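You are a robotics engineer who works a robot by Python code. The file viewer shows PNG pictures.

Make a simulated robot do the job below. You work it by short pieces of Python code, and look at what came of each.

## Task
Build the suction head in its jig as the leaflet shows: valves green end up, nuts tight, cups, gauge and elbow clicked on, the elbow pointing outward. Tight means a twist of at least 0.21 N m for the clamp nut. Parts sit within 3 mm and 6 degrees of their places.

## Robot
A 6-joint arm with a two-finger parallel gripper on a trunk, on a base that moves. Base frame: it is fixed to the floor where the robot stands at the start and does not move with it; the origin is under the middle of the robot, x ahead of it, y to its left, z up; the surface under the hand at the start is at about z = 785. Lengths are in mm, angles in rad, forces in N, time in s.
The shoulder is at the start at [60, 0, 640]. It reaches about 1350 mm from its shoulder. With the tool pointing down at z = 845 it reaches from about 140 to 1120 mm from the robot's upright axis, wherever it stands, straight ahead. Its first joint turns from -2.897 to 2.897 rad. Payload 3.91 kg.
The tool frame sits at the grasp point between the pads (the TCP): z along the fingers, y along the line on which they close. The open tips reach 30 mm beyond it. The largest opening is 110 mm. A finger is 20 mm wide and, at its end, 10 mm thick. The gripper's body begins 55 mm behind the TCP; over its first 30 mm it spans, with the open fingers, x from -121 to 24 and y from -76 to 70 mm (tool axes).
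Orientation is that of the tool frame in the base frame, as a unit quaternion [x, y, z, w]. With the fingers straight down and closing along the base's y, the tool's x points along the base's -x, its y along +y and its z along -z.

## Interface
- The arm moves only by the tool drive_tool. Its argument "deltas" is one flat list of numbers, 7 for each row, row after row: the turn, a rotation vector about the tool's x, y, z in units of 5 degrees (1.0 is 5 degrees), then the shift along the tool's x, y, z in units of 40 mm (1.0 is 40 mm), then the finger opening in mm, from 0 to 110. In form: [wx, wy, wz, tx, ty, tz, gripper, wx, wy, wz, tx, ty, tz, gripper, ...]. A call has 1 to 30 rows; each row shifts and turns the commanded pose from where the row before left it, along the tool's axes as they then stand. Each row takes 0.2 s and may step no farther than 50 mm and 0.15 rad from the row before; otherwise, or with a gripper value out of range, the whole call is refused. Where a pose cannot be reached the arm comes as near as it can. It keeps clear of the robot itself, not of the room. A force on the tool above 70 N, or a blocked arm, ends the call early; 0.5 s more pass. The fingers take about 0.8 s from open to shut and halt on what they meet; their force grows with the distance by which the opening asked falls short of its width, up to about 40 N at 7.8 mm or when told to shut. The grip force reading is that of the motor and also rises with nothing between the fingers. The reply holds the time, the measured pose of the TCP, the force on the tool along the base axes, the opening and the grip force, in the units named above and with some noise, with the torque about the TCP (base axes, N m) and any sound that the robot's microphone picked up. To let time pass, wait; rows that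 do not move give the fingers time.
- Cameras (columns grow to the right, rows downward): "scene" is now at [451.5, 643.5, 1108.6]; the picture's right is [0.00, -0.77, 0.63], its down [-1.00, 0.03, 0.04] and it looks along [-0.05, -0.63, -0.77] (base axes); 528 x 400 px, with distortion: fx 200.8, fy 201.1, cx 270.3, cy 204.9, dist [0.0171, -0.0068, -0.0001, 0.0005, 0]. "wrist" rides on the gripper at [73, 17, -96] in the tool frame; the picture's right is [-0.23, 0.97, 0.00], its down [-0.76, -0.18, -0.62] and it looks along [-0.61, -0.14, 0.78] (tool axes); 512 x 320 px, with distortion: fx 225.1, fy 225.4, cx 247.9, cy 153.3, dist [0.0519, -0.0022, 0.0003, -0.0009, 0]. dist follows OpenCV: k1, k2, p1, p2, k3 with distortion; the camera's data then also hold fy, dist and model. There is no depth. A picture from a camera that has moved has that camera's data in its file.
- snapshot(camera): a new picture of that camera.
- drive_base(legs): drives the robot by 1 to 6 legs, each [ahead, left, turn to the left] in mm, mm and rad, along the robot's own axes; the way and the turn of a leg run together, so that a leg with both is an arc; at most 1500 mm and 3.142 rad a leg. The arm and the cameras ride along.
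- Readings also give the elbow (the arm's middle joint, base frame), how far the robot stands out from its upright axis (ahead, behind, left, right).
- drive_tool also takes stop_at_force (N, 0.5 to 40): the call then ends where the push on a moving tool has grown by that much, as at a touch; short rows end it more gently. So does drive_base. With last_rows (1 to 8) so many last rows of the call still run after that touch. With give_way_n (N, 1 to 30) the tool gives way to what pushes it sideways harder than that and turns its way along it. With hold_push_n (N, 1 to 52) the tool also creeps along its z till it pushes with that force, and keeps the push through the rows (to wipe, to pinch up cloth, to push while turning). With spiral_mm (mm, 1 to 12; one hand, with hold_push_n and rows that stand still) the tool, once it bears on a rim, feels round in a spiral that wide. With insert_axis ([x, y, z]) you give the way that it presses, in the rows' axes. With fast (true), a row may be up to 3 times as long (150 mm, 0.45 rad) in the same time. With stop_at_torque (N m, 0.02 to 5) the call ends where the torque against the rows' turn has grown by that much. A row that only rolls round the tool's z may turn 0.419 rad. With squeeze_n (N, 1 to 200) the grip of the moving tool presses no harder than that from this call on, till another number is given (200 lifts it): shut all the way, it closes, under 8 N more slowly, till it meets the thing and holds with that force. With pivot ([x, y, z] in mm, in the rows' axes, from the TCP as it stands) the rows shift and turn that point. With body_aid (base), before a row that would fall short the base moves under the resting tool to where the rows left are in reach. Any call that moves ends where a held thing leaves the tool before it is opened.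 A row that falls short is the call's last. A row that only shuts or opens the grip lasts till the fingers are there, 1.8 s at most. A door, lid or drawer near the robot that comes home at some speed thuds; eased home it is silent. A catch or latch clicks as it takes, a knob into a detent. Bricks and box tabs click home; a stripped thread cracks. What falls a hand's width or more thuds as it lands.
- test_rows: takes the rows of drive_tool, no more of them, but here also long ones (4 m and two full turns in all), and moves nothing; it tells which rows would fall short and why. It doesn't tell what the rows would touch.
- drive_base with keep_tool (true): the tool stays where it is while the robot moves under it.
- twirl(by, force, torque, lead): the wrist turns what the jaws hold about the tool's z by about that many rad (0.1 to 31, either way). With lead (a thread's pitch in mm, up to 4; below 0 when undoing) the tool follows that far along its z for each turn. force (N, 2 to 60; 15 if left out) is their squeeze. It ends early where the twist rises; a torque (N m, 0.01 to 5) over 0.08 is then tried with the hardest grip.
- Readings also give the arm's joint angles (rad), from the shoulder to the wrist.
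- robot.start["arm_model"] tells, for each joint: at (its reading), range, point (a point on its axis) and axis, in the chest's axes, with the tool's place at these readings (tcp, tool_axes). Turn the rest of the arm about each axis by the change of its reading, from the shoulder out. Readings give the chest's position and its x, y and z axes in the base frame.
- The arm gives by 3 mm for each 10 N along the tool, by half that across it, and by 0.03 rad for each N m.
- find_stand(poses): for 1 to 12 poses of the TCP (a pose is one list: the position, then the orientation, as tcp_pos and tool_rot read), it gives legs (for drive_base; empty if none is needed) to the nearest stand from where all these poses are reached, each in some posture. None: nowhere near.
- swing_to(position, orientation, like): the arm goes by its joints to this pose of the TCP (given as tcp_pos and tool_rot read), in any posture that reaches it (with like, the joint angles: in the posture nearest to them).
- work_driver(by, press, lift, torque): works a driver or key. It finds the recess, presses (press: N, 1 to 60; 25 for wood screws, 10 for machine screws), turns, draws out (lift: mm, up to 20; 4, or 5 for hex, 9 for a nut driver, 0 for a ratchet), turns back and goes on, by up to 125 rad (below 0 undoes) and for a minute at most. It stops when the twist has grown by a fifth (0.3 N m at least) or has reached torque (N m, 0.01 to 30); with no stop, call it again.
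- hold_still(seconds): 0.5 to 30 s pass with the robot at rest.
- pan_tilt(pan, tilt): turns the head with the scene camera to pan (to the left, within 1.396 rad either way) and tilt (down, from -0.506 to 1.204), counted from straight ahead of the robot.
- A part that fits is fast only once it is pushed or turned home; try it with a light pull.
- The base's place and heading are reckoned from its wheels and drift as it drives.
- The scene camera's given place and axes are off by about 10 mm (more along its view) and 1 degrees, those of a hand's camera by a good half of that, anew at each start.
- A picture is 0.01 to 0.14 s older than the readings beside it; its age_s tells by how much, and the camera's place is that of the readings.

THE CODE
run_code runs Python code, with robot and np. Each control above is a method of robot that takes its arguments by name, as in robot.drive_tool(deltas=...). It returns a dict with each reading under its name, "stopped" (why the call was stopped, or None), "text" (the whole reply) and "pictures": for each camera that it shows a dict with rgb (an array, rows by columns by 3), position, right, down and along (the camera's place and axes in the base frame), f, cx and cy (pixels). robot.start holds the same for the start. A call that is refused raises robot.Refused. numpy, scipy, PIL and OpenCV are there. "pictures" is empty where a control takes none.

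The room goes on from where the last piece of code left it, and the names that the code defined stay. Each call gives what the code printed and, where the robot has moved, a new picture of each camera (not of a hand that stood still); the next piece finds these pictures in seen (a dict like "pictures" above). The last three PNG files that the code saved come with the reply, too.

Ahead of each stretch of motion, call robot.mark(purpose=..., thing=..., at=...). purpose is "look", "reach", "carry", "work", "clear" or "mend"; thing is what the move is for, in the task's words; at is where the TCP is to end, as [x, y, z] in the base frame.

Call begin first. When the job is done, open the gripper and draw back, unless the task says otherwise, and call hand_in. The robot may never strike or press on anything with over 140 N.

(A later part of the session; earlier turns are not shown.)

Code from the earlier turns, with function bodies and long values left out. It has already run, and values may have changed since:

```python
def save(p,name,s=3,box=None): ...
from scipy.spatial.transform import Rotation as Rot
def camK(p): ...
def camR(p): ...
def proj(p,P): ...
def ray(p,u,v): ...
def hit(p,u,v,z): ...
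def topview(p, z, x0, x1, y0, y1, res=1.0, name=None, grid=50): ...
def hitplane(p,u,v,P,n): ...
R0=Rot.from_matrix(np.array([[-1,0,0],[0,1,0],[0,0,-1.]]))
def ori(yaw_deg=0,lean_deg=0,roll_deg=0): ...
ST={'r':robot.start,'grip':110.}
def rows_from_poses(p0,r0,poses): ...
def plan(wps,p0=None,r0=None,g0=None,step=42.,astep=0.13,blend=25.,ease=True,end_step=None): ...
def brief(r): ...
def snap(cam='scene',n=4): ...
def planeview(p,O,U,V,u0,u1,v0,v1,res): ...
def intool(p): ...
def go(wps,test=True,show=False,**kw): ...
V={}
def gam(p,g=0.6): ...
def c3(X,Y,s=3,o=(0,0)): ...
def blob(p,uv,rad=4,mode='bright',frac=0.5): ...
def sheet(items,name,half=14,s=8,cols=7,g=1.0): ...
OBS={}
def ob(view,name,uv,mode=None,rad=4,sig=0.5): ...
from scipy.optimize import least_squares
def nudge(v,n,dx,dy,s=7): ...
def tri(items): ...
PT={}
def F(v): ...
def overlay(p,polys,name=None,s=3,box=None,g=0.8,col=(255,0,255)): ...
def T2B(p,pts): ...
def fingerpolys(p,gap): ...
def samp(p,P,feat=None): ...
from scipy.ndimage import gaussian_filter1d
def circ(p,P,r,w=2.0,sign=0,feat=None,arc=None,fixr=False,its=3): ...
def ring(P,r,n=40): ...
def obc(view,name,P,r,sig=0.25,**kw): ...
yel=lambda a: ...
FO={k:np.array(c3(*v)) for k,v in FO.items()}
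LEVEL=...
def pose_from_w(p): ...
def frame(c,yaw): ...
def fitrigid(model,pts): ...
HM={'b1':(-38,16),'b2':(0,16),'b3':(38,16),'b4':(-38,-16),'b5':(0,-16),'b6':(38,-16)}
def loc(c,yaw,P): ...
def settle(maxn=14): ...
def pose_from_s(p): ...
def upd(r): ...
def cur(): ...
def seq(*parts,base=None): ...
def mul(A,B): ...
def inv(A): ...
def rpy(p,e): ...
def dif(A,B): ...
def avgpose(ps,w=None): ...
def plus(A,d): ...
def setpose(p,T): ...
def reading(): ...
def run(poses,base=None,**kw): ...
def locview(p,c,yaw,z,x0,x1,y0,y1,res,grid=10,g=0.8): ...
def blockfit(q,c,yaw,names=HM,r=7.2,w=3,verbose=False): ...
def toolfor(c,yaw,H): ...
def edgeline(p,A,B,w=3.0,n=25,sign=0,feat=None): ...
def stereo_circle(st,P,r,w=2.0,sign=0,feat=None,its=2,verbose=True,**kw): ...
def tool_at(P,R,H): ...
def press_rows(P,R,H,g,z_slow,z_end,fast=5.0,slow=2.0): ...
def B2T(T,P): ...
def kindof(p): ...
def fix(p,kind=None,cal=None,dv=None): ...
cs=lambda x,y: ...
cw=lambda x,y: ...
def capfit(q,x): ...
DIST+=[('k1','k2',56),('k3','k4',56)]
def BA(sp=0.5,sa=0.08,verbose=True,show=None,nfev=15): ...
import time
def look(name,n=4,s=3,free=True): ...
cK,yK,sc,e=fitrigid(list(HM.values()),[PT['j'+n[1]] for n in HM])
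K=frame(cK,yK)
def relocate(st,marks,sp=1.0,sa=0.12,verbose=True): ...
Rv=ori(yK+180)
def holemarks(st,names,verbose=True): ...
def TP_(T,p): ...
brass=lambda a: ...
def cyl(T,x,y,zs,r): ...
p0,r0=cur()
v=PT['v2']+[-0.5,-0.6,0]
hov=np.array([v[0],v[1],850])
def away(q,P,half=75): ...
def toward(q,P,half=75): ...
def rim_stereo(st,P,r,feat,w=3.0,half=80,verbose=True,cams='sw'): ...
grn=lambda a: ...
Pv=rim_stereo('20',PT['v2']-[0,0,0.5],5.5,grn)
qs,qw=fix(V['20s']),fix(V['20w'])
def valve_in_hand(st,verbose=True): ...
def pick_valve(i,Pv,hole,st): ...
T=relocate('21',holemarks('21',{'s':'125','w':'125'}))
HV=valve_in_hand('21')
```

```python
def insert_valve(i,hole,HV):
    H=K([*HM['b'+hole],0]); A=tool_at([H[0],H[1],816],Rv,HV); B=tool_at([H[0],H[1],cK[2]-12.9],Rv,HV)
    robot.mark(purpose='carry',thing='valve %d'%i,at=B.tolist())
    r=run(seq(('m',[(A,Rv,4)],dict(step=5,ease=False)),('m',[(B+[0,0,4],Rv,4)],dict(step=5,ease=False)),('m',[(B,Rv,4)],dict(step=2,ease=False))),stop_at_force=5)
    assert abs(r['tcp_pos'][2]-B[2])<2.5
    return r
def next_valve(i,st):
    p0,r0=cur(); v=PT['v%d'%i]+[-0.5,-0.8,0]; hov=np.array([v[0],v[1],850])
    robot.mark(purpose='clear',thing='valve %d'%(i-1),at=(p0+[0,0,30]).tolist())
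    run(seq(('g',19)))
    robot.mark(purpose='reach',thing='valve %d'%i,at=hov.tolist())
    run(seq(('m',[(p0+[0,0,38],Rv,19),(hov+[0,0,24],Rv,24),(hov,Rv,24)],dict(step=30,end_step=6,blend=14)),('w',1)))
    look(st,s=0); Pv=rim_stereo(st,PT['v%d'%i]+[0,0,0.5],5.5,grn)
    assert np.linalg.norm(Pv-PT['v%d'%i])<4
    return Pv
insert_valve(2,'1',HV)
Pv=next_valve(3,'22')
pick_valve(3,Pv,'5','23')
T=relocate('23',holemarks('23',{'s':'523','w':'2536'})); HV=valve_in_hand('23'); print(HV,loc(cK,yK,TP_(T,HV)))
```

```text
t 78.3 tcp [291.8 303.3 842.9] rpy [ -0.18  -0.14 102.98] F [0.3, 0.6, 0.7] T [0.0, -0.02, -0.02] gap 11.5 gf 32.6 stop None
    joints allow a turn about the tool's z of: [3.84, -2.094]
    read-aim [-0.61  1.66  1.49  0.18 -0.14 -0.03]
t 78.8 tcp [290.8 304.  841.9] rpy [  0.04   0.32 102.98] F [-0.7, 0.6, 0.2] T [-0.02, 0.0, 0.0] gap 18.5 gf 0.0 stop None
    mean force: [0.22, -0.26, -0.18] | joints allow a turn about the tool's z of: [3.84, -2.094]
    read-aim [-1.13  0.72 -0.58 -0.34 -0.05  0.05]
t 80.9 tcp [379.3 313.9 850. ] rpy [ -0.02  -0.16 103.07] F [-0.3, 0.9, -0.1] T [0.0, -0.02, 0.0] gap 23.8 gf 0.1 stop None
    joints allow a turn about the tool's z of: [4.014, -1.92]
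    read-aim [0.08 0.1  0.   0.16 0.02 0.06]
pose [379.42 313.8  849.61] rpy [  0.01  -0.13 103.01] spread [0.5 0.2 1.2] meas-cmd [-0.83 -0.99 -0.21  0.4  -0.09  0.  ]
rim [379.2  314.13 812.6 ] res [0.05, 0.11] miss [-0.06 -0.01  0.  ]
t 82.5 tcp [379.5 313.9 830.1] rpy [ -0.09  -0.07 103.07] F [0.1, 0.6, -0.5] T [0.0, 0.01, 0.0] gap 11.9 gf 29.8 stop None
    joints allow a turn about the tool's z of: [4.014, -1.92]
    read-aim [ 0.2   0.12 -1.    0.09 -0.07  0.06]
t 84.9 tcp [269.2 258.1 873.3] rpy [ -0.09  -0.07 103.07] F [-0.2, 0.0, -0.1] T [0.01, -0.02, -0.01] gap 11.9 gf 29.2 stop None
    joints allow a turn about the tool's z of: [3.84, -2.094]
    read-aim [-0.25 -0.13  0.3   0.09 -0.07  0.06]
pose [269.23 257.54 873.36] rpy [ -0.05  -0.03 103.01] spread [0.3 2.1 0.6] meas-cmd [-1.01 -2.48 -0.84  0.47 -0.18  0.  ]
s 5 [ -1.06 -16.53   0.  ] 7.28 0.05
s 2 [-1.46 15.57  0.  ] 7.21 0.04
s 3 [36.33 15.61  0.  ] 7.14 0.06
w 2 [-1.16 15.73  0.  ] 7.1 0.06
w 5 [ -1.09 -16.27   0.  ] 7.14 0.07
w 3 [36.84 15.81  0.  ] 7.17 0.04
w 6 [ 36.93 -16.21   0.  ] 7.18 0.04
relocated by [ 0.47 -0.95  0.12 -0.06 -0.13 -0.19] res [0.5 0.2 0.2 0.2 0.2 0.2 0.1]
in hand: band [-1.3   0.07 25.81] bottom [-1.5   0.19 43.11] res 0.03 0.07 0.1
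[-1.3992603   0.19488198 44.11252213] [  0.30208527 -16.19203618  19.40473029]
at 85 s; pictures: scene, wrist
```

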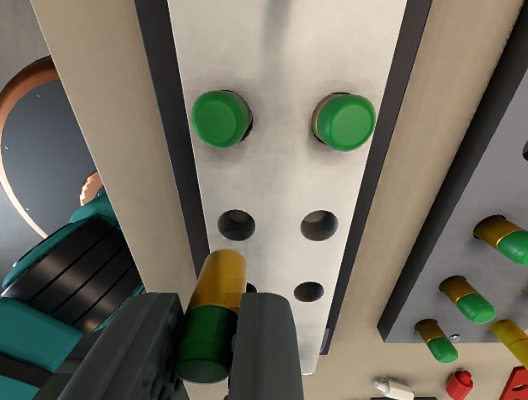

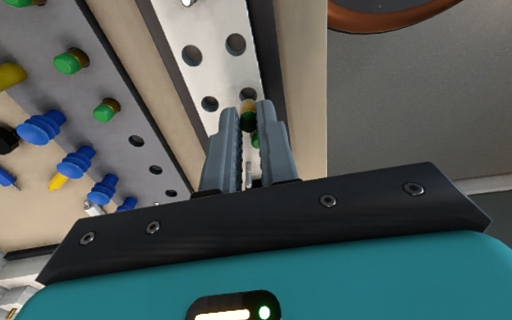

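```python
insert_valve(3,'5',HV)
Pv=next_valve(4,'24')
pick_valve(4,Pv,'2','25')
T=relocate('25',holemarks('25',{'s':'26','w':'236'})); HV=valve_in_hand('25'); print(HV,loc(cK,yK,TP_(T,HV)))
```

```text
t 87.0 tcp [269.7 257.8 842.6] rpy [ -0.09  -0.07 103.07] F [-0.4, -0.1, -0.5] T [0.03, -0.02, -0.04] gap 11.9 gf 30.3 stop None
    joints allow a turn about the tool's z of: [3.84, -2.094]
    read-aim [-0.26  0.89  1.42  0.09 -0.07  0.06]
t 87.5 tcp [268.1 258.2 841.1] rpy [ -0.09  -0.07 103.07] F [-0.6, 0.6, 0.0] T [0.0, -0.02, -0.02] gap 18.8 gf 0.1 stop None
    mean force: [-0.16, 0.0, 0.24] | joints allow a turn about the tool's z of: [3.84, -2.094]
    read-aim [-1.43  0.22 -0.66  0.05 -0.16 -0.08]
t 90.0 tcp [388.7 276.7 850. ] rpy [ -0.09  -0.07 103.07] F [0.2, -0.5, 1.1] T [0.01, -0.02, -0.02] gap 23.8 gf 0.1 stop None
    joints allow a turn about the tool's z of: [4.014, -1.92]
    read-aim [ 0.55  1.07  0.    0.09 -0.07  0.06]
pose [388.45 276.04 849.51] rpy [  0.01  -0.01 103.04] spread [0.8 0.8 0.9] meas-cmd [-0.99 -1.22 -0.31  0.45 -0.22 -0.03]
rim [388.15 275.39 812.9 ] res [0.04, 0.12] miss [ 0.03 -0.02  0.  ]
t 91.6 tcp [389.  275.8 831. ] rpy [ -0.09  -0.07 103.07] F [-0.6, 0.0, -0.8] T [-0.02, 0.01, 0.0] gap 11.8 gf 32.9 stop None
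    joints allow a turn about the tool's z of: [4.014, -1.92]
    read-aim [ 0.75  0.76 -0.4   0.09 -0.07  0.06]
t 94.0 tcp [300.5 265.  872.5] rpy [ -0.14   0.18 102.91] F [-0.2, 0.4, -0.2] T [-0.02, 0.03, 0.01] gap 11.8 gf 32.9 stop None
    joints allow a turn about the tool's z of: [3.84, -1.92]
    read-aim [-0.13 -0.43 -0.5  -0.14 -0.18 -0.1 ]
pose [300.45 264.92 873.15] rpy [ -0.04   0.12 103.  ] spread [0.3 0.6 1.2] meas-cmd [-0.95 -2.23 -0.8   0.31 -0.3  -0.02]
s 2 [-1.39 15.44  0.  ] 7.25 0.05
s 6 [ 36.96 -16.68   0.  ] 7.22 0.08
w 2 [-1.43 15.54  0.  ] 7.18 0.11
w 3 [36.67 15.72  0.  ] 7.18 0.07
w 6 [ 36.82 -16.34   0.  ] 7.13 0.05
relocated by [ 0.76 -1.24 -0.1   0.05 -0.04 -0.1 ] res [0.2 0.2 0.1 0.2 0.3]
in hand: band [-0.91 -0.16 26.37] bottom [-1.05 -0.09 43.67] res 0.03 0.1 0.1
[-0.9788162  -0.09050016 44.67428595] [ 0.93392328 16.33488371 18.41025863]
at 94 s; pictures: scene, wrist
```

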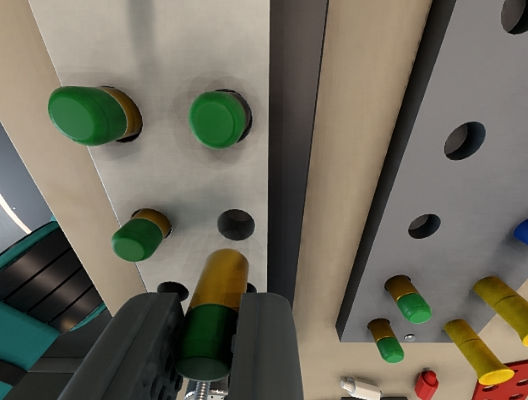

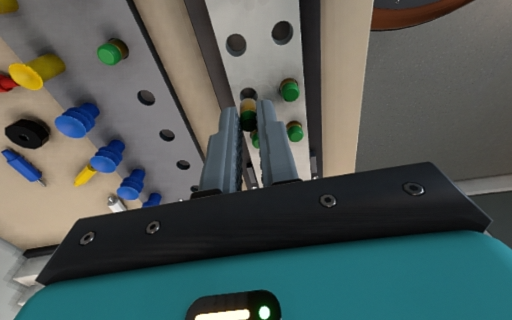

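```python
insert_valve(4,'2',HV)
Pv=next_valve(5,'26')
pick_valve(5,Pv,'6','27')
T=relocate('27',holemarks('27',{'s':'63','w':'36'})); HV=valve_in_hand('27'); print(HV,loc(cK,yK,TP_(T,HV)))
```

```text
t 96.1 tcp [299.4 264.6 842.3] rpy [ -0.14   0.18 102.91] F [0.4, 0.2, -0.3] T [0.01, -0.02, -0.04] gap 11.8 gf 32.9 stop None
    joints allow a turn about the tool's z of: [3.84, -1.92]
    read-aim [-1.36  0.14  0.56 -0.14 -0.18 -0.1 ]
t 96.6 tcp [299.4 264.5 842.3] rpy [ -0.14   0.18 102.91] F [-0.1, 0.2, 0.1] T [0.02, -0.01, 0.02] gap 18.9 gf 0.0 stop None
    mean force: [-0.14, -0.05, -0.15] | joints allow a turn about the tool's z of: [3.84, -1.92]
    read-aim [-0.32 -0.85  0.19 -0.09 -0.18 -0.13]
t 98.9 tcp [397.8 236.6 851. ] rpy [  0.02   0.16 102.91] F [0.2, 0.0, -1.0] T [-0.01, 0.01, -0.01] gap 22.8 gf 0.1 stop None
    joints allow a turn about the tool's z of: [4.189, -1.745]
    read-aim [ 0.76  0.23  1.   -0.16 -0.02 -0.1 ]
pose [397.85 236.66 850.47] rpy [  0.06   0.1  103.05] spread [1.  0.8 1.2] meas-cmd [-0.04 -2.22  0.87  0.15 -0.29 -0.07]
rim [397.24 236.08 812.84] res [0.05, 0.1] miss [-0.05 -0.02  0.  ]
t 100.6 tcp [395.7 236.8 831.2] rpy [ -0.23   0.11 103.07] F [-0.2, -0.8, 0.4] T [-0.03, 0.01, -0.03] gap 11.9 gf 29.9 stop None
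    joints allow a turn about the tool's z of: [4.189, -1.745]
    read-aim [-1.64  1.07 -0.14 -0.05 -0.25  0.06]
t 103.2 tcp [277.8 220.6 874. ] rpy [ -0.02  -0.16 102.98] F [0.8, -0.6, 0.1] T [-0.02, 0.01, -0.03] gap 11.9 gf 29.4 stop None
    joints allow a turn about the tool's z of: [4.014, -1.92]
    read-aim [-0.21 -0.6   1.    0.16  0.02 -0.03]
pose [278.33 220.63 873.54] rpy [  0.01  -0.12 103.02] spread [0.7 0.5 1.3] meas-cmd [-1.12 -2.49 -0.16  0.41 -0.31 -0.  ]
s 6 [ 37.39 -16.36   0.  ] 7.32 0.05
s 3 [37.02 15.89  0.  ] 7.27 0.04
w 3 [36.9  16.07  0.  ] 7.13 0.07
w 6 [ 37.08 -16.2    0.  ] 7.07 0.05
relocated by [ 0.34 -0.84 -0.29 -0.   -0.05 -0.13] res [0.3 0.4 0.2 0.1]
in hand: band [-0.56  0.1  25.37] bottom [-0.87 -0.54 42.67] res 0.03 0.08 0.1
[-0.71726301 -0.3        43.66842073] [ 38.72536765 -15.34707897  19.60943372]
at 103 s; pictures: scene, wrist
```

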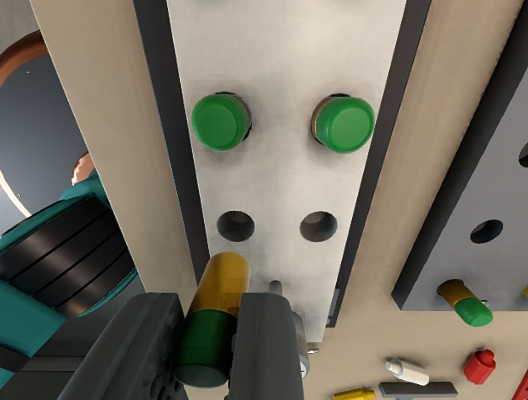

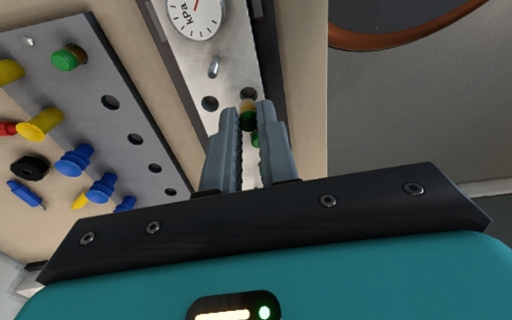

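```python
insert_valve(5,'6',HV)
Pv=next_valve(6,'28')
pick_valve(6,Pv,'3','29')
T=relocate('29',holemarks('29',{'s':'3','w':'3'})); HV=valve_in_hand('29'); print(HV,loc(cK,yK,TP_(T,HV)))
# gasket, from the pictures so far
for n in ('g1','g2','g3','g4'): print(n,PT[n].round(1))
GM={'g1':(-83,28),'g2':(-83,-28),'g3':(83,28),'g4':(83,-28)}
print(fitrigid(list(GM.values()),[PT[n] for n in GM]))
```

```text
t 105.7 tcp [277.4 221.2 840.4] rpy [ -0.02  -0.16 102.98] F [0.3, 0.2, 1.6] T [-0.05, -0.05, 0.0] gap 11.9 gf 29.9 stop None
    joints allow a turn about the tool's z of: [4.014, -1.92]
    read-aim [-0.48  0.76 -0.34  0.16  0.02 -0.03]
t 106.3 tcp [276.6 223.4 840.5] rpy [  0.07  -0.09 103.07] F [0.3, -0.2, -0.5] T [0.03, -0.02, 0.0] gap 18.8 gf 0.1 stop None
    mean force: [0.09, -0.33, 0.7] | joints allow a turn about the tool's z of: [4.014, -1.92]
    read-aim [-0.88  2.17 -0.36  0.04  0.03 -0.01]
t 108.7 tcp [406.1 198.1 849.8] rpy [  0.07  -0.09 103.07] F [-0.5, -1.0, 0.0] T [0.0, 0.0, -0.02] gap 24.0 gf 0.1 stop None
    joints allow a turn about the tool's z of: [4.189, -1.745]
    read-aim [-0.07  0.76 -0.2   0.07  0.09  0.06]
pose [406.25 197.66 849.71] rpy [  0.04   0.02 103.03] spread [0.2 0.1 0.9] meas-cmd [-1.2  -0.82 -0.15  0.35 -0.21 -0.03]
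rim [406.28 196.87 813.47] res [0.06, 0.1] miss [ 0.03 -0.03  0.  ]
t 110.3 tcp [406.7 197.5 832.1] rpy [ -0.07   0.09 102.91] F [0.0, 0.2, 1.1] T [-0.01, -0.02, -0.01] gap 11.7 gf 27.5 stop None
    joints allow a turn about the tool's z of: [4.189, -1.745]
    read-aim [ 0.32  0.98  0.13 -0.07 -0.09 -0.1 ]
t 112.6 tcp [309.1 228.6 872. ] rpy [ -0.09  -0.07 102.91] F [-0.2, 0.1, 0.6] T [-0.02, -0.05, 0.02] gap 11.7 gf 28.0 stop None
    joints allow a turn about the tool's z of: [4.014, -1.92]
    read-aim [-0.09  0.19 -1.    0.09 -0.07 -0.1 ]
pose [309.17 228.49 872.68] rpy [ -0.14   0.03 103.02] spread [0.1 0.2 1.2] meas-cmd [-1.06 -1.   -0.92  0.31 -0.49 -0.06]
s 3 [37.12 15.55  0.  ] 7.28 0.06
w 3 [37.07 15.67  0.  ] 7.11 0.09
relocated by [ 0.6  -0.78 -0.06 -0.01 -0.01  0.  ] res [0.1 0.1]
in hand: band [-0.62 -0.12 25.88] bottom [-0.83 -0.3  43.18] res 0.03 0.08 0.11
[-0.72356591 -0.29996189 44.17504663] [38.13272973 16.82384741 18.47940811]
g1 [598.2 171.6 782.8]
g2 [552.4 140.1 782.8]
g3 [692.8  32.9 782.8]
g4 [647.2   1.2 782.8]
(array([622.63111456,  86.42347937, 782.78608733]), np.float64(-55.66525748322357), np.float64(1.0100997882952938), np.float64(0.9137576699380148))
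at 113 s; pictures: scene, wrist
```

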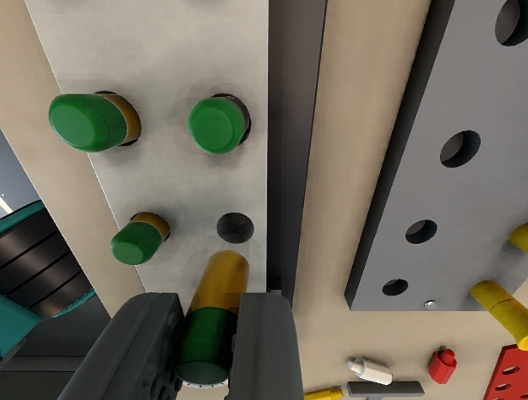

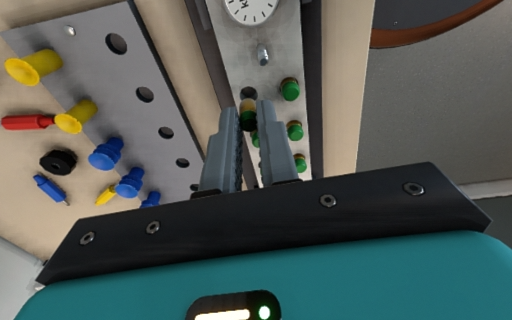

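```python
insert_valve(6,'3',HV)
p0,r0=cur(); Rk=ori(124.3); hov=np.array([622.6,86.4,858])
robot.mark(purpose='clear',thing='valve 6',at=(p0+[0,0,30]).tolist())
run(seq(('g',19)))
robot.mark(purpose='reach',thing='gasket',at=hov.tolist())
r=run(seq(('m',[(p0+[0,0,48],Rv,19),(hov+[-20,8,26],Rk,72),(hov,Rk,72)],dict(step=42,end_step=6,blend=16)),('w',1)))
look('30')
```

```text
t 114.6 tcp [309.  227.9 841.3] rpy [ -0.09  -0.07 102.91] F [0.4, -0.2, 0.3] T [-0.03, 0.01, 0.0] gap 11.7 gf 27.6 stop None
    joints allow a turn about the tool's z of: [4.014, -1.92]
    read-aim [-0.06  0.26  0.06  0.09 -0.07 -0.1 ]
t 115.1 tcp [308.9 227.7 841.5] rpy [  0.25   0.05 102.91] F [0.7, 0.5, 0.4] T [0.02, -0.02, -0.03] gap 18.9 gf 0.1 stop None
    mean force: [0.37, 0.21, 0.22] | joints allow a turn about the tool's z of: [4.014, -1.92]
    read-aim [ 0.39 -0.29  0.01 -0.15  0.2  -0.08]
t 118.5 tcp [623.7  87.2 856.1] rpy [ -0.15  -0.21 124.21] F [0.0, 0.5, -0.4] T [-0.01, -0.04, 0.02] gap 71.9 gf 0.1 stop None
    joints allow a turn about the tool's z of: [4.887, -0.873]
    read-aim [ 1.1   0.8  -1.9   0.26 -0.01 -0.09]
pose [623.63  86.76 856.84] rpy [ -0.16  -0.11 124.25] spread [1.4 1.2 1.1] meas-cmd [ 0.47 -1.8  -0.9   0.54 -0.36 -0.17]
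at 118 s; pictures: scene, wrist, s.png, w.png
```

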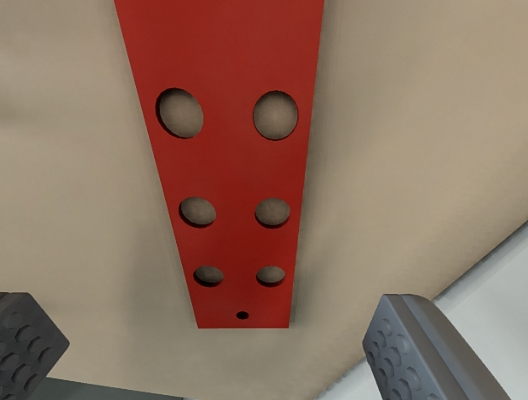

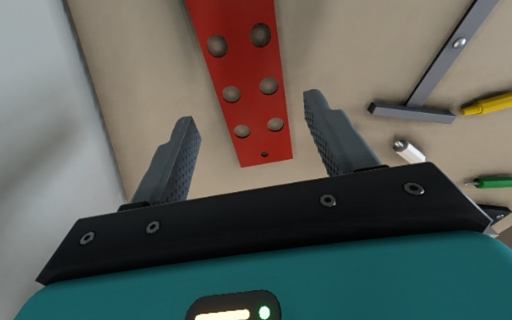

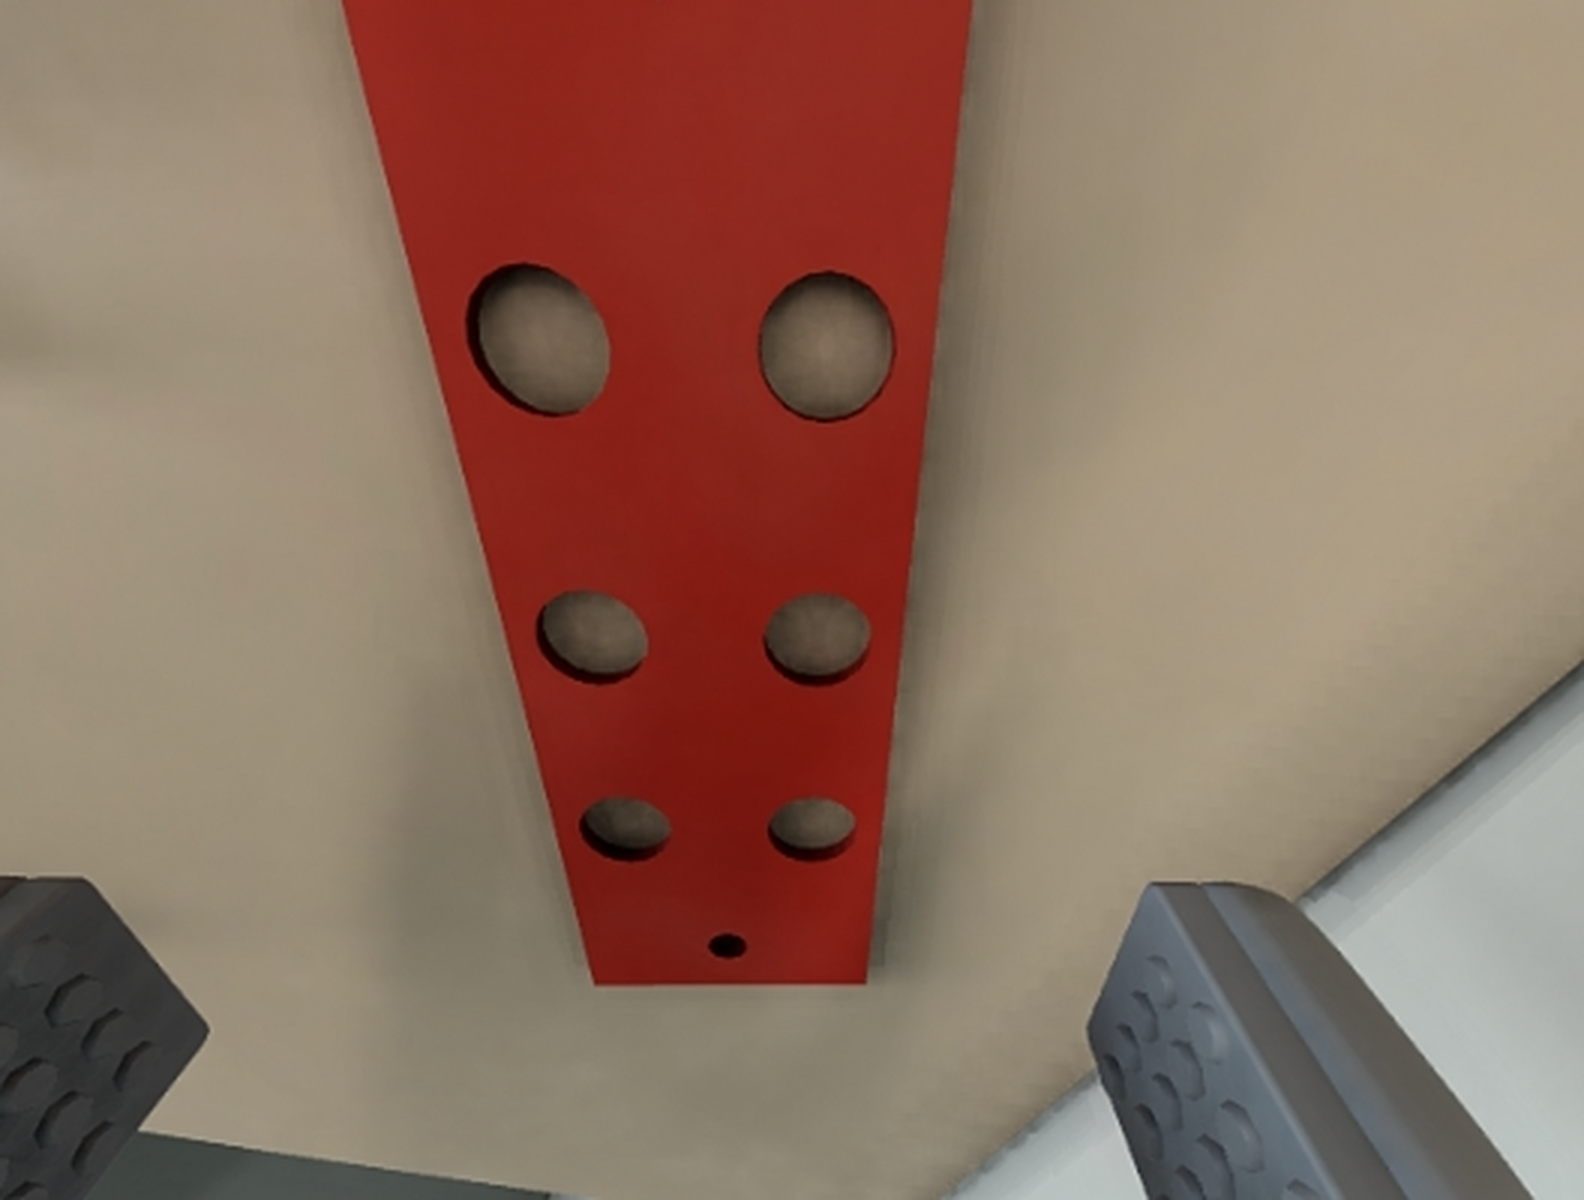

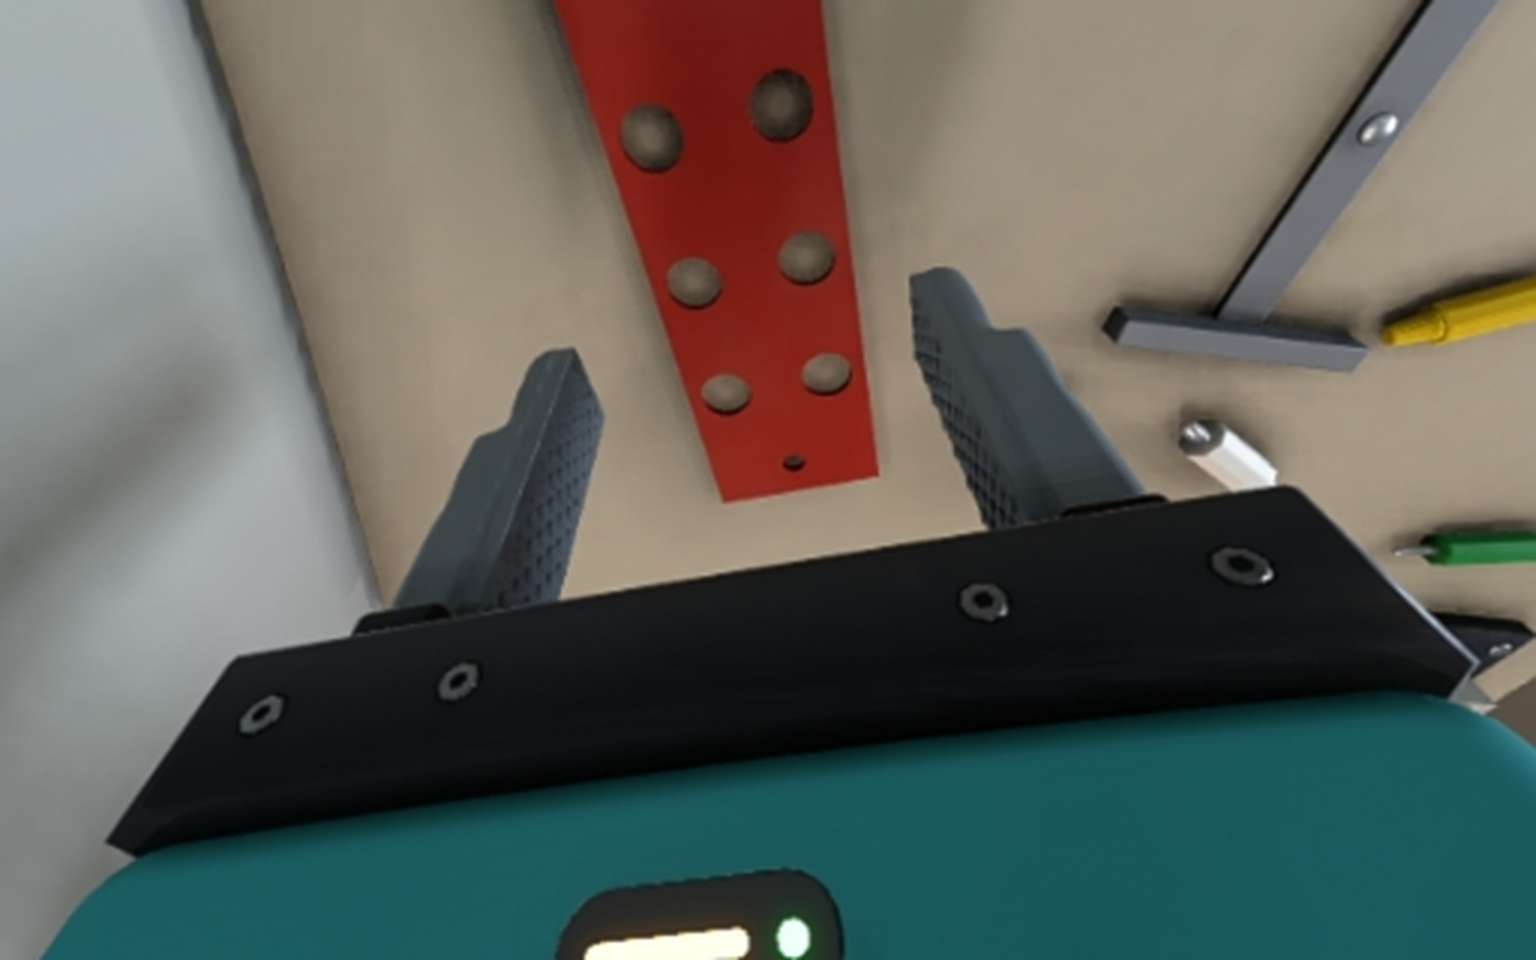

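```python
red=lambda a:a[...,0]-a[...,1]
qs,qw=fix(V['30s']),fix(V['30w'])
Gk=frame([622.6,86.4,785],-55.7); pts=[]
for n,(x,y) in HM.items():
    P,rr=stereo_circle('30',Gk([x,y,0]),8.0,w=2.5,sign=1,feat=red,its=3); pts.append(P)
cG,yG,sc,e=fitrigid(list(HM.values()),pts); print(cG,yG,sc,e); Gk=frame(cG,yG)
for uv in ((594,985),(867,984),(728,946)): print('s',loc(cG,yG,hit(qs,*c3(*uv),cG[2])).round(2))
for uv in ((722,503),(879,476),(794,462)): print('w',loc(cG,yG,hit(qw,*c3(*uv),cG[2])).round(2))
print(circ(qs,Gk([70,0,0]),3.6,w=1.2,sign=1,feat=red))
for d in (2,3,4):
    c=circ(qs,Gk([0,16,-d]),8,w=1.5,arc=away(qs,Gk([0,16,0]),50),fixr=True,sign=-1,feat=lambda a:a[...,1]); print(d,loc(cG,yG,c[0]).round(2))
for y in (28,-28): print(edgeline(qs,Gk([-50,y,0]),Gk([70,y,0]),w=2,sign=-np.sign(y),feat=red))
```

```text
circle [613.05 127.9  783.71] r 7.67 7.51 res 0.03 0.04 miss [-0.5  -0.23  0.  ]
circle [634.44  96.28 783.84] r 7.67 7.54 res 0.03 0.04 miss [-0.37 -0.18  0.  ]
circle [655.81  64.81 783.88] r 7.63 7.55 res 0.05 0.05 miss [-0.43 -0.2   0.  ]
circle [586.6  109.77 784.18] r 7.75 7.54 res 0.02 0.03 miss [-0.74 -0.06  0.  ]
circle [607.97  78.27 784.19] r 7.7 7.52 res 0.03 0.03 miss [-0.61 -0.16  0.  ]
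circle [629.3   46.88 784.19] r 7.59 7.51 res 0.04 0.05 miss [-0.62 -0.22  0.  ]
[621.19652811  87.31835992 783.99889063] -55.830825933087866 1.0013944399886163 0.1547300153019151
s [ 83.18 -28.35   0.  ]
s [82.25 28.1   0.  ]
s [70.06 -0.14  0.  ]
w [-82.91  28.64   0.  ]
w [-83.18 -27.63   0.  ]
w [-70.13   0.11   0.  ]
(array([660.27892329,  29.18293633, 783.99889063]), np.float64(3.4768644860928095), 0.03714087674118938)
2 [-0.97 15.72 -2.  ]
3 [-0.29 15.75 -3.  ]
4 [ 0.4  15.79 -4.  ]
(array([-0.05658907, -0.23789395]), 0.023453039320400326)
(array([-0.64066918, -0.4498491 ]), 0.018635769229995214)
at 118 s; pictures: none, as the robot has not moved
```

```python
for st,d in (('18',{'s':'142','w':'1425'}),('21',{'s':'15','w':'25'}),('23',{'s':'523','w':'2536'}),('27',{'s':'63','w':'36'})):
    for c,ns in d.items():
        q=fix(V[st+c])
        for n in ns:
            cc=circ(q,K([*HM['b'+n],0]),7.2,w=2,sign=1); OBS[(st+c,'j'+n)]=(proj(q,cc[0])[0],0.25)
for n,(x,y) in HM.items():
    for c in 'sw':
        q=fix(V['30'+c]); cc=circ(q,Gk([x,y,0]),7.6,w=2,sign=1,feat=red); OBS[('30'+c,'G'+n[1])]=(proj(q,cc[0])[0],0.2)
LEVEL.append(['G%d'%i for i in range(1,7)]); DIST+=[('G1','G3',76),('G4','G6',76),('G1','G4',32),('G3','G6',32)]
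ob('30w','g2',c3(879,476),sig=0.6);ob('30w','g1',c3(722,503),sig=0.6);ob('30s','g3',c3(867,984));ob('30s','g4',c3(594,985))
for k,xy in {('30s',1,-1):(1086,1029),('30s',-1,-1):(1152,882),('30s',1,1):(210,1030),('30s',-1,1):(86,877),('20s',1,1):(503,1029),('20s',-1,1):(444,879),('20s',-1,-1):(813,880)}.items(): FO[k]=np.array(c3(*xy))
for k in [('5bw','v3'),('15w','v3')]: OBS.pop(k)
t0=time.time(); BA(show=['j1','j3','j4','j6','G1','G6','h1','h2','n1','k1','k3'],nfev=10); print(time.time()-t0)
cK,yK,sc,e=fitrigid(list(HM.values()),[PT['j'+n[1]] for n in HM]); print('block',cK,yK,sc,e); K=frame(cK,yK)
cG,yG,sc,e=fitrigid(list(HM.values()),[PT['G'+n[1]] for n in HM]); print('gasket',cG,yG,sc,e); Gk=frame(cG,yG)
ST['pose']=F('30w')['tcp']; print(ST['pose'][0],(ST['pose'][1]*R0.inv()).as_euler('xyz',degrees=True))
```

```text
cal s [12.2  -1.01 28.16 -0.23  1.11 -0.73] +- [0.1  0.16 0.25 0.06 0.06 0.06]
cal w [-2.9   4.5  -8.98 -0.47  1.02  0.25] +- [0.2  0.32 0.27 0.08 0.05 0.06]
cal t [11.83 -2.11 27.56 -0.06  0.9  -0.8 ] +- [0.12 0.18 0.25 0.12 0.09 0.08]
finger [ 9.49 27.18  0.81] {'cap': [-18.86, -0.08, 19.29], 'e1': [-8.55, -8.98, 32.28], 'e2': [-8.45, -8.78, 12.45], 'e3': [-8.68, 8.54, 12.47], 'f1': [-9.52, -9.8, 27.16]}
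0s rms 0.22 [ 0.01  0.04  0.25 -0.03  0.01 -0.01] []
0w rms 0.52 [ 0.01  0.04  0.25 -0.03  0.01 -0.01] [('g2', [-1.5, 0.1])]
11s rms 0.28 [-0.16 -0.45  0.27  0.01  0.01  0.01] []
11w rms 0.26 [-0.16 -0.45  0.27  0.01  0.01  0.01] []
15s rms 0.73 [0.71 0.14 0.49 0.07 0.1  0.05] [('v2', [-1.8, -0.6]), ('k1', [-1.2, 0.1])]
15w rms 0.46 [0.71 0.14 0.49 0.07 0.1  0.05] [('v2', [-1.0, 1.2])]
18s rms 0.08 [-0.1   0.05 -0.22 -0.01 -0.    0.01] []
18w rms 0.07 [-0.1   0.05 -0.22 -0.01 -0.    0.01] []
1s rms 0.37 [-0.27  0.09  0.14 -0.    0.03  0.02] []
1w rms 0.23 [-0.27  0.09  0.14 -0.    0.03  0.02] []
21s rms 0.07 [-0.16  0.07  0.07 -0.    0.01  0.02] []
21w rms 0.08 [-0.16  0.07  0.07 -0.    0.01  0.02] []
23s rms 0.08 [-0.1   0.04 -0.2  -0.01 -0.01  0.  ] []
23w rms 0.04 [-0.1   0.04 -0.2  -0.01 -0.01  0.  ] []
27s rms 0.06 [-0.14  0.03 -0.06  0.    0.01 -0.01] []
27w rms 0.13 [-0.14  0.03 -0.06  0.    0.01 -0.01] []
2s rms 0.08 [-0.17 -0.19 -0.07  0.04 -0.03 -0.02] []
2w rms 0.14 [-0.17 -0.19 -0.07  0.04 -0.03 -0.02] []
30s rms 0.17 [-0.    0.02 -0.08  0.01 -0.    0.04] []
30w rms 0.22 [-0.    0.02 -0.08  0.01 -0.    0.04] []
5bw rms 0.48 [-0.54  0.16 -0.9   0.03 -0.05 -0.02] [('v4', [0.1, 1.6])]
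6s rms 0.34 [ 0.3   0.05 -0.3   0.02  0.03 -0.02] [('v6', [1.5, -0.1])]
6w rms 0.41 [ 0.3   0.05 -0.3   0.02  0.03 -0.02] [('v5', [1.1, 0.8])]
L2s rms 0.18 [ 0.05 -0.1   0.11 -0.02 -0.01 -0.01] []
L2w rms 0.15 [ 0.05 -0.1   0.11 -0.02 -0.01 -0.01] []
[('f1s', 0.51), ('f1w', 0.68), ('f20s', 0.55), ('f2s', 0.74), ('f2w', 0.81), ('f30s', 0.62), ('f6s', 0.55), ('fL2w', 0.6), ('t14s', 0.37), ('t14w', 0.97), ('t15s', 0.36)]
G1 [613.07 127.76 783.99] [204.5  289.41 -25.98]
G6 [629.44  46.92 784.05] [286.95 287.15 -25.92]
h1 [356.01 479.61 799.62] [-196.21  118.19  -10.35]
h2 [219.3 447.7 799.6] [-195.9   -22.2   -10.37]
j1 [292.08 302.5  809.92] [-38.04  16.02  -0.05]
j3 [309.2  228.45 809.96] [37.96 16.02 -0.01]
j4 [260.91 295.23 809.91] [-37.97 -15.99  -0.06]
j6 [278.02 221.15 810.01] [ 38.05 -16.01   0.04]
k1 [231.28 370.37 809.8 ] [-117.85  -27.94   -0.17]
k3 [338.8  153.49 809.91] [117.67  27.97  -0.06]
n1 [506.58 314.87 797.67] [ -1.78 227.79 -12.3 ]
22.25235652923584
block [285.05680103 261.83177328 809.93889039] -76.96213370892788 1.00032055566172 0.05144358150008799
gasket [621.26438766  87.32188258 784.01319992] -55.721965424543775 1.000208152310165 0.0313501853967697
[623.62734399  86.78072608 856.76212846] [ -0.16917656  -0.12190168 124.29045048]
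at 118 s; pictures: none, as the robot has not moved
```

```python
Rk=ori(yG+180); tgt=np.array([cG[0],cG[1],808.2])
robot.mark(purpose='reach',thing='gasket',at=tgt.tolist())
r=run(seq(('m',[(tgt+[0,0,8],Rk,66)],dict(step=18,end_step=6))))
r=run(seq(('m',[(tgt+[0,0,-4],Rk,66)],dict(step=1.5,ease=False))),stop_at_force=3)
look('31',s=0,free=False)
qs,qw=fix(V['31s']),fix(V['31w']); T=qs['tcp']
pts=[stereo_circle('31',Gk([*HM[n],0]),7.6,w=2.0,sign=1,feat=red,its=2)[0] for n in ('b1','b4','b2','b5')]
print([B2T(T,p).round(2) for p in pts])
save(V['31s'],'s.png',3)
```

```text
t 119.7 tcp [621.   88.1 817.5] rpy [ -0.11   0.2  124.31] F [1.4, -0.2, -0.2] T [0.03, 0.01, -0.02] gap 66.7 gf 0.0 stop None
    joints allow a turn about the tool's z of: [4.887, -0.873]
    read-aim [-0.26  0.78  1.3  -0.11 -0.2   0.03]
t 121.7 tcp [619.9  87.5 810.5] rpy [ -0.05   0.1  124.21] F [0.5, 1.0, 2.0] T [0.03, 0.02, 0.01] gap 66.7 gf 0.1 stop stopped in row 8: the force on the tool changed by as much as was asked; the commanded pose now lies on the row's line, as far along as the tool got
    joints allow a turn about the tool's z of: [4.887, -0.873] | stopped in row 8: the force on the tool changed by as much as was asked; the commanded pose now lies on the row's line, as far along as the tool got
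    read-aim [-1.36  0.18  6.3  -0.05 -0.1  -0.07]
pose [620.15  87.29 809.9 ] rpy [ -0.06   0.24 124.17] spread [0.5 0.5 1. ]
circle [613.14 127.74 785.21] r 7.75 7.53 res 0.03 0.05 miss [0.12 0.09 0.  ]
circle [586.63 109.71 785.31] r 7.77 7.56 res 0.02 0.04 miss [-0.1   0.01  0.  ]
circle [634.41  96.3  785.14] r 7.68 7.57 res 0.04 0.05 miss [0.14 0.05 0.  ]
circle [607.94  78.3  785.26] r 7.69 7.6 res 0.04 0.03 miss [0.03 0.01 0.  ]
[array([-37.51, -16.91,  24.56]), array([-37.48,  15.16,  24.42]), array([  0.45, -16.84,  24.78]), array([ 0.47, 15.17, 24.63])]
at 122 s; pictures: scene, wrist, s.png
```

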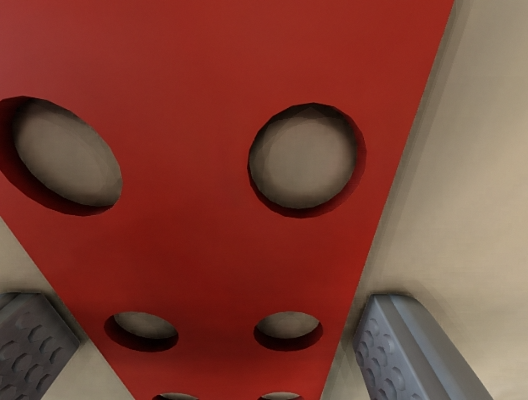

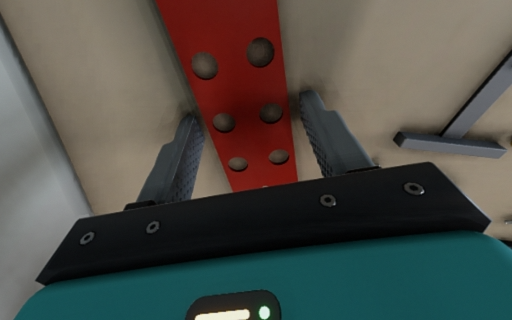

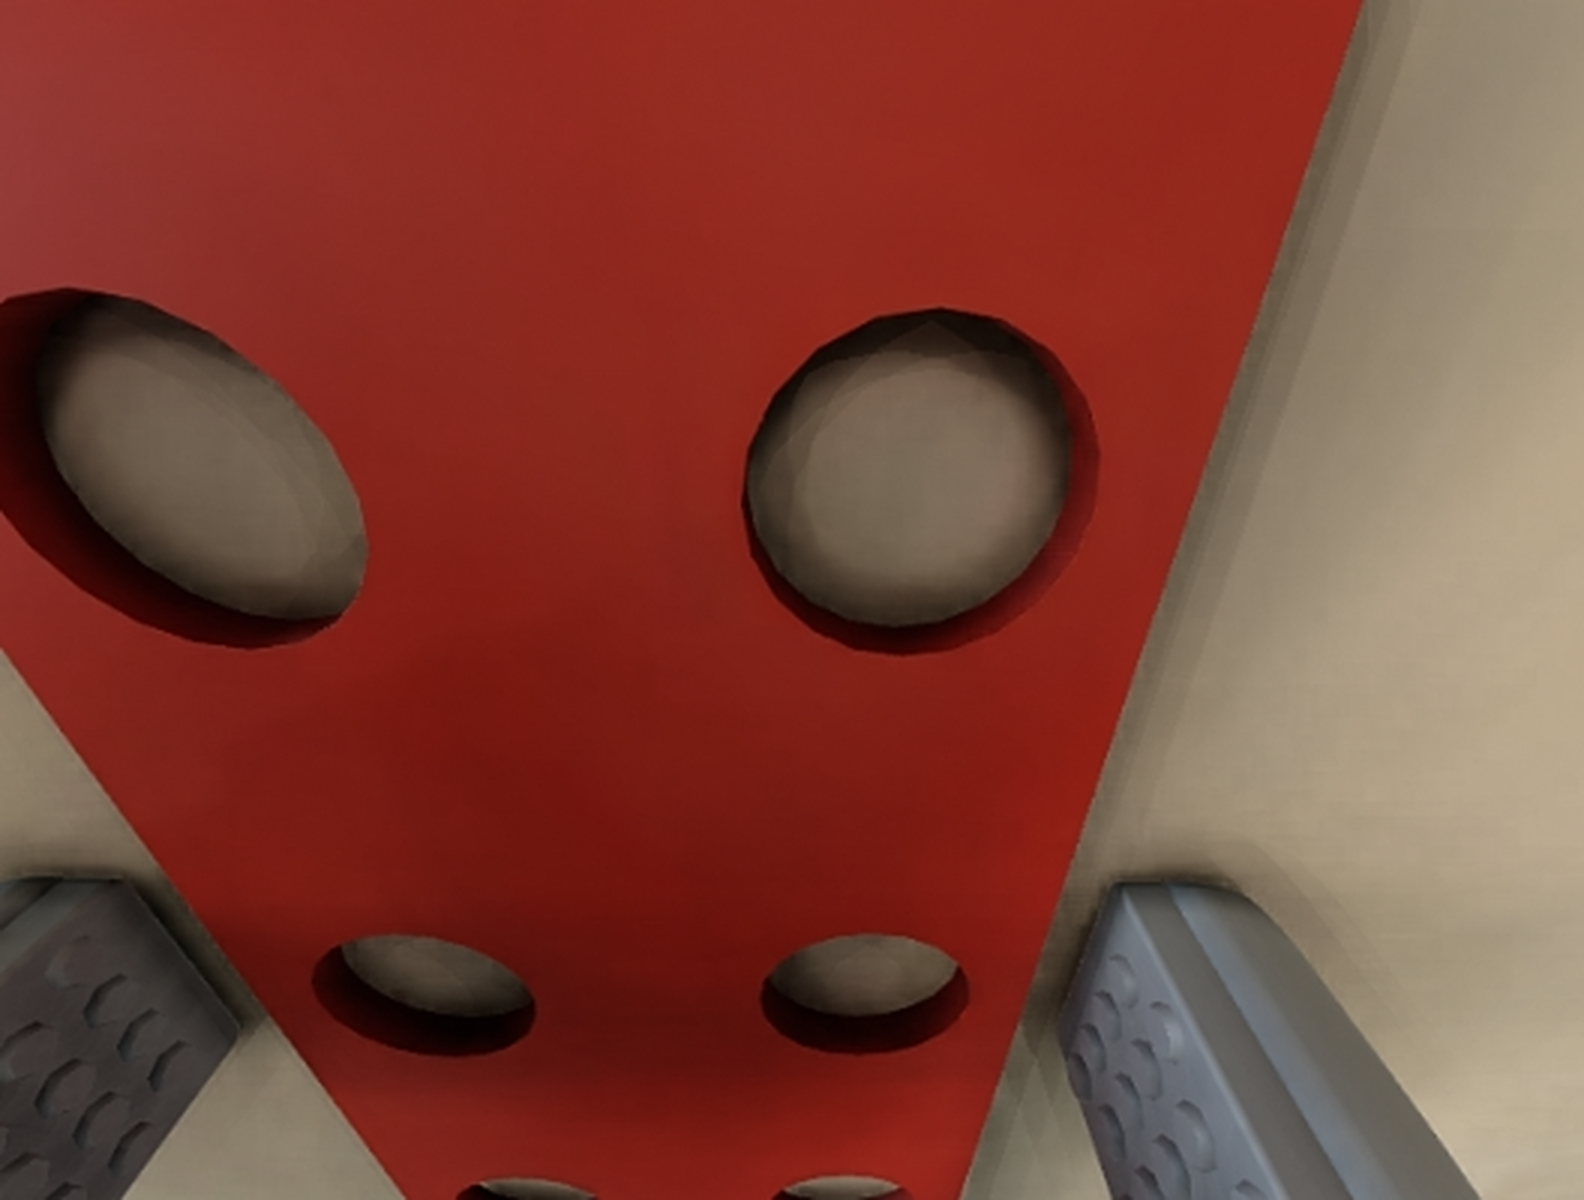

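```python
def gasket_in_hand(st,z=24.7,x0=0.0,verbose=True,r=7.6,feat=red,sign=1):
    qs,qw=fix(V[st+'s']),fix(V[st+'w']); T=qs['tcp']; marks=[]
    for c,q,xs in (('s',qs,(-38,0)),('w',qw,(-38,0,38))):
        for x in xs:
            for y in (-16,16):
                P=TP_(T,[x+x0,y,z]); cc=circ(q,P,r,w=2.5,sign=sign,feat=feat)
                if cc is None or cc[2]>0.2 or abs(cc[1]-r)>0.6: print('skip',c,x,y,None if cc is None else cc[1:]); continue
                marks.append((q,np.array([x,y,0.]),proj(q,cc[0])[0]))
    f=lambda v:np.concatenate([proj(q,TP_(T,v[:3]+Rot.from_rotvec(v[3:],degrees=True).apply(m)))[0]-uv for q,m,uv in marks])
    s=least_squares(f,[x0,0,z,0,0,0],loss='soft_l1',f_scale=0.4)
    if verbose: print('in hand',s.x.round(2),'rms px %.2f'%np.sqrt((s.fun**2).mean()),len(marks))
    return (s.x[:3],Rot.from_rotvec(s.x[3:],degrees=True))
p0,r0=cur()
robot.mark(purpose='reach',thing='gasket',at=p0.tolist())
r=run(seq(('g',45),('w',1)),squeeze_n=22)
assert 53<r['finger_gap']<58
robot.mark(purpose='carry',thing='gasket',at=(p0+[0,0,20]).tolist())
r=run(seq(('m',[(p0+[0,0,20],r0,45)],dict(step=9,end_step=5))))
look('32',s=0); HGk=gasket_in_hand('32')
```

```text
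t 123.1 tcp [620.   87.8 810.5] rpy [ -0.11   0.2  124.46] F [0.2, 0.7, 0.7] T [0.05, -0.02, 0.02] gap 55.7 gf 19.7 stop None
    mean force: [-0.14, 0.32, 0.51] | joints allow a turn about the tool's z of: [4.887, -0.873]
    read-aim [-0.15  0.51  0.6   0.06 -0.02  0.29]
t 124.2 tcp [621.9  87.8 828.8] rpy [  0.15   0.21 124.21] F [0.6, -0.1, 0.2] T [0.0, 0.01, 0.0] gap 55.7 gf 19.6 stop None
    joints allow a turn about the tool's z of: [4.887, -0.873]
    read-aim [ 1.75  0.51 -1.1  -0.09  0.19  0.03]
pose [621.51  87.62 828.47] rpy [  0.11   0.24 124.28] spread [0.7 0.5 0.7]
skip s -38 16 (np.float64(6.190987081188293), 0.20191158637025097)
in hand [ 1.01  0.19 24.62 -0.1   0.71 -0.11] rms px 1.05 9
at 124 s; pictures: scene, wrist
```

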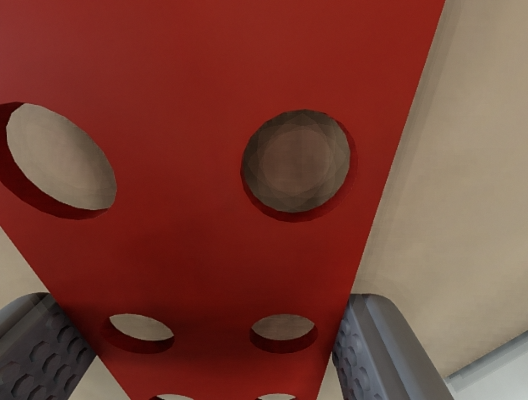

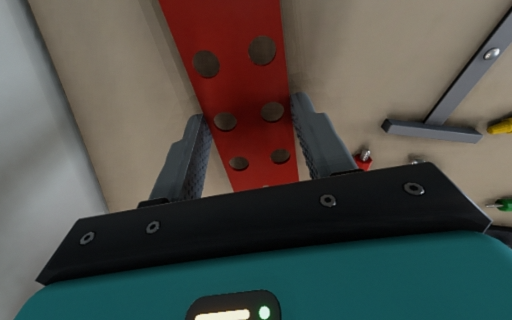

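```python
def circ(p,P,r,w=2.0,sign=0,feat=None,arc=None,fixr=False,its=3,outer=0):
    P=np.array(P,float); r0=r
    th=np.radians(np.arange(0,360,6.)) if arc is None else np.radians(np.linspace(arc[0],arc[1],40))
    D=np.stack([np.cos(th),np.sin(th),0*th],1)
    px=np.linalg.norm(P-p['position'])/p['f']
    for it in range(its):
        rs=r+np.linspace(-w-px,w+px,81); dr=rs[1]-rs[0]
        a,ok=samp(p,P+D[:,None,:]*rs[None,:,None],feat)
        g=gaussian_filter1d(a,max((0.6 if outer else 0.35)*px/dr,1),axis=1,order=1)
        if sign==0: m=np.linalg.norm(g,axis=2) if g.ndim==3 else np.abs(g)
        else: m=sign*(g.mean(2) if g.ndim==3 else g)
        m[:,np.abs(rs-r)>w]=0
        k=m.argmax(1)
        if outer:
            pk=(m>=np.roll(m,1,1))&(m>=np.roll(m,-1,1))&(m>outer*m.max(1)[:,None]); k=80-pk[:,::-1].argmax(1)
        st=m[np.arange(len(k)),k]; hw=(0.8 if outer else 1.5)*px
        rr=np.array([ (rs*np.maximum(mm-0.7*s,0)*(np.abs(rs-rs[kk])<hw)).sum()/max((np.maximum(mm-0.7*s,0)*(np.abs(rs-rs[kk])<hw)).sum(),1e-9) for mm,s,kk in zip(m,st,k)])
        good=ok.all(1)&(st>0.15*np.percentile(st,75))&(st>0)
        E=(P+D*rr[:,None])[good,:2]
        if len(E)<6: return None
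        if fixr:
            s=least_squares(lambda x:np.linalg.norm(E-x,axis=1)-r0,P[:2],loss='cauchy',f_scale=0.3*px); P[:2]=s.x
        else:
            s=least_squares(lambda x:np.linalg.norm(E-x[:2],axis=1)-x[2],np.r_[P[:2],r],loss='cauchy',f_scale=0.3*px); P[:2]=s.x[:2]; r=s.x[2]
        w=max(w*0.6,0.9*px)
    return P,r,float(np.median(np.abs(s.fun)))
def gasket_in_hand(st,z=24.7,x0=0.6,verbose=True,r=7.65):
    qs,qw=fix(V[st+'s']),fix(V[st+'w']); T=qs['tcp']; marks=[]
    for c,q,xs in (('s',qs,(-38,0)),('w',qw,(-38,0,38))):
        for x in xs:
            for y in (-16,16):
                P=TP_(T,[x+x0,y,z]); cc=circ(q,P,r,w=1.3,sign=1,feat=red,outer=0.25 if c=='s' else 0)
                if cc is None or cc[2]>0.2 or abs(cc[1]-r)>0.35: print('skip',c,x,y,None if cc is None else cc[1:]); continue
                marks.append((q,np.array([x,y,0.]),proj(q,cc[0])[0]))
    f=lambda v:np.concatenate([proj(q,TP_(T,v[:3]+Rot.from_rotvec(v[3:],degrees=True).apply(m)))[0]-uv for q,m,uv in marks])
    s=least_squares(f,[x0,0,z,0,0,0],loss='soft_l1',f_scale=0.4)
    if verbose: print('in hand',s.x.round(2),'rms px %.2f'%np.sqrt((s.fun**2).mean()),len(marks))
    return (s.x[:3],Rot.from_rotvec(s.x[3:],degrees=True))
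HGk=gasket_in_hand('32')
PK={}
for i in range(1,7):
    P0=K([-109.8+40*(i-1),103.9,793.8-cK[2]]); items=[]
    for st,emptied in (('18',1),('21',2),('23',3),('25',4),('27',5),('29',6)):
        if i>emptied: continue
        for c in 'sw':
            q=F(st+c); uv=proj(q,P0)[0]
            if not (15<uv[0]<q['rgb'].shape[1]-15 and 15<uv[1]<(385 if c=='s' else 180)): continue
            cc=circ(q,P0,7.3,w=2,sign=1)
            if cc and cc[2]<0.2 and abs(cc[1]-7.3)<0.4: items.append((q,proj(q,cc[0])[0]))
    P=tri(items); PK[i]=P; print(i,len(items),loc(cK,yK,P).round(2),np.round([np.linalg.norm(proj(q,P)[0]-uv) for q,uv in items],1))
```

```text
in hand [ 1.11  0.15 24.64 -0.26 -0.53  0.24] rms px 0.22 10
1 2 [-109.77  104.7   -16.32] [0.1 0.1]
2 4 [-69.37 104.58 -16.31] [0.4 0.4 0.2 0.2]
3 5 [-29.15 104.28 -16.09] [0.2 0.2 0.  0.  0.2]
4 5 [ 10.72 104.17 -16.33] [0.1 0.2 0.1 0.3 0.2]
5 4 [ 50.72 103.99 -16.42] [0.3 0.1 0.3 0.2]
6 2 [ 90.68 103.98 -16.68] [0. 0.]
at 124 s; pictures: none, as the robot has not moved
```

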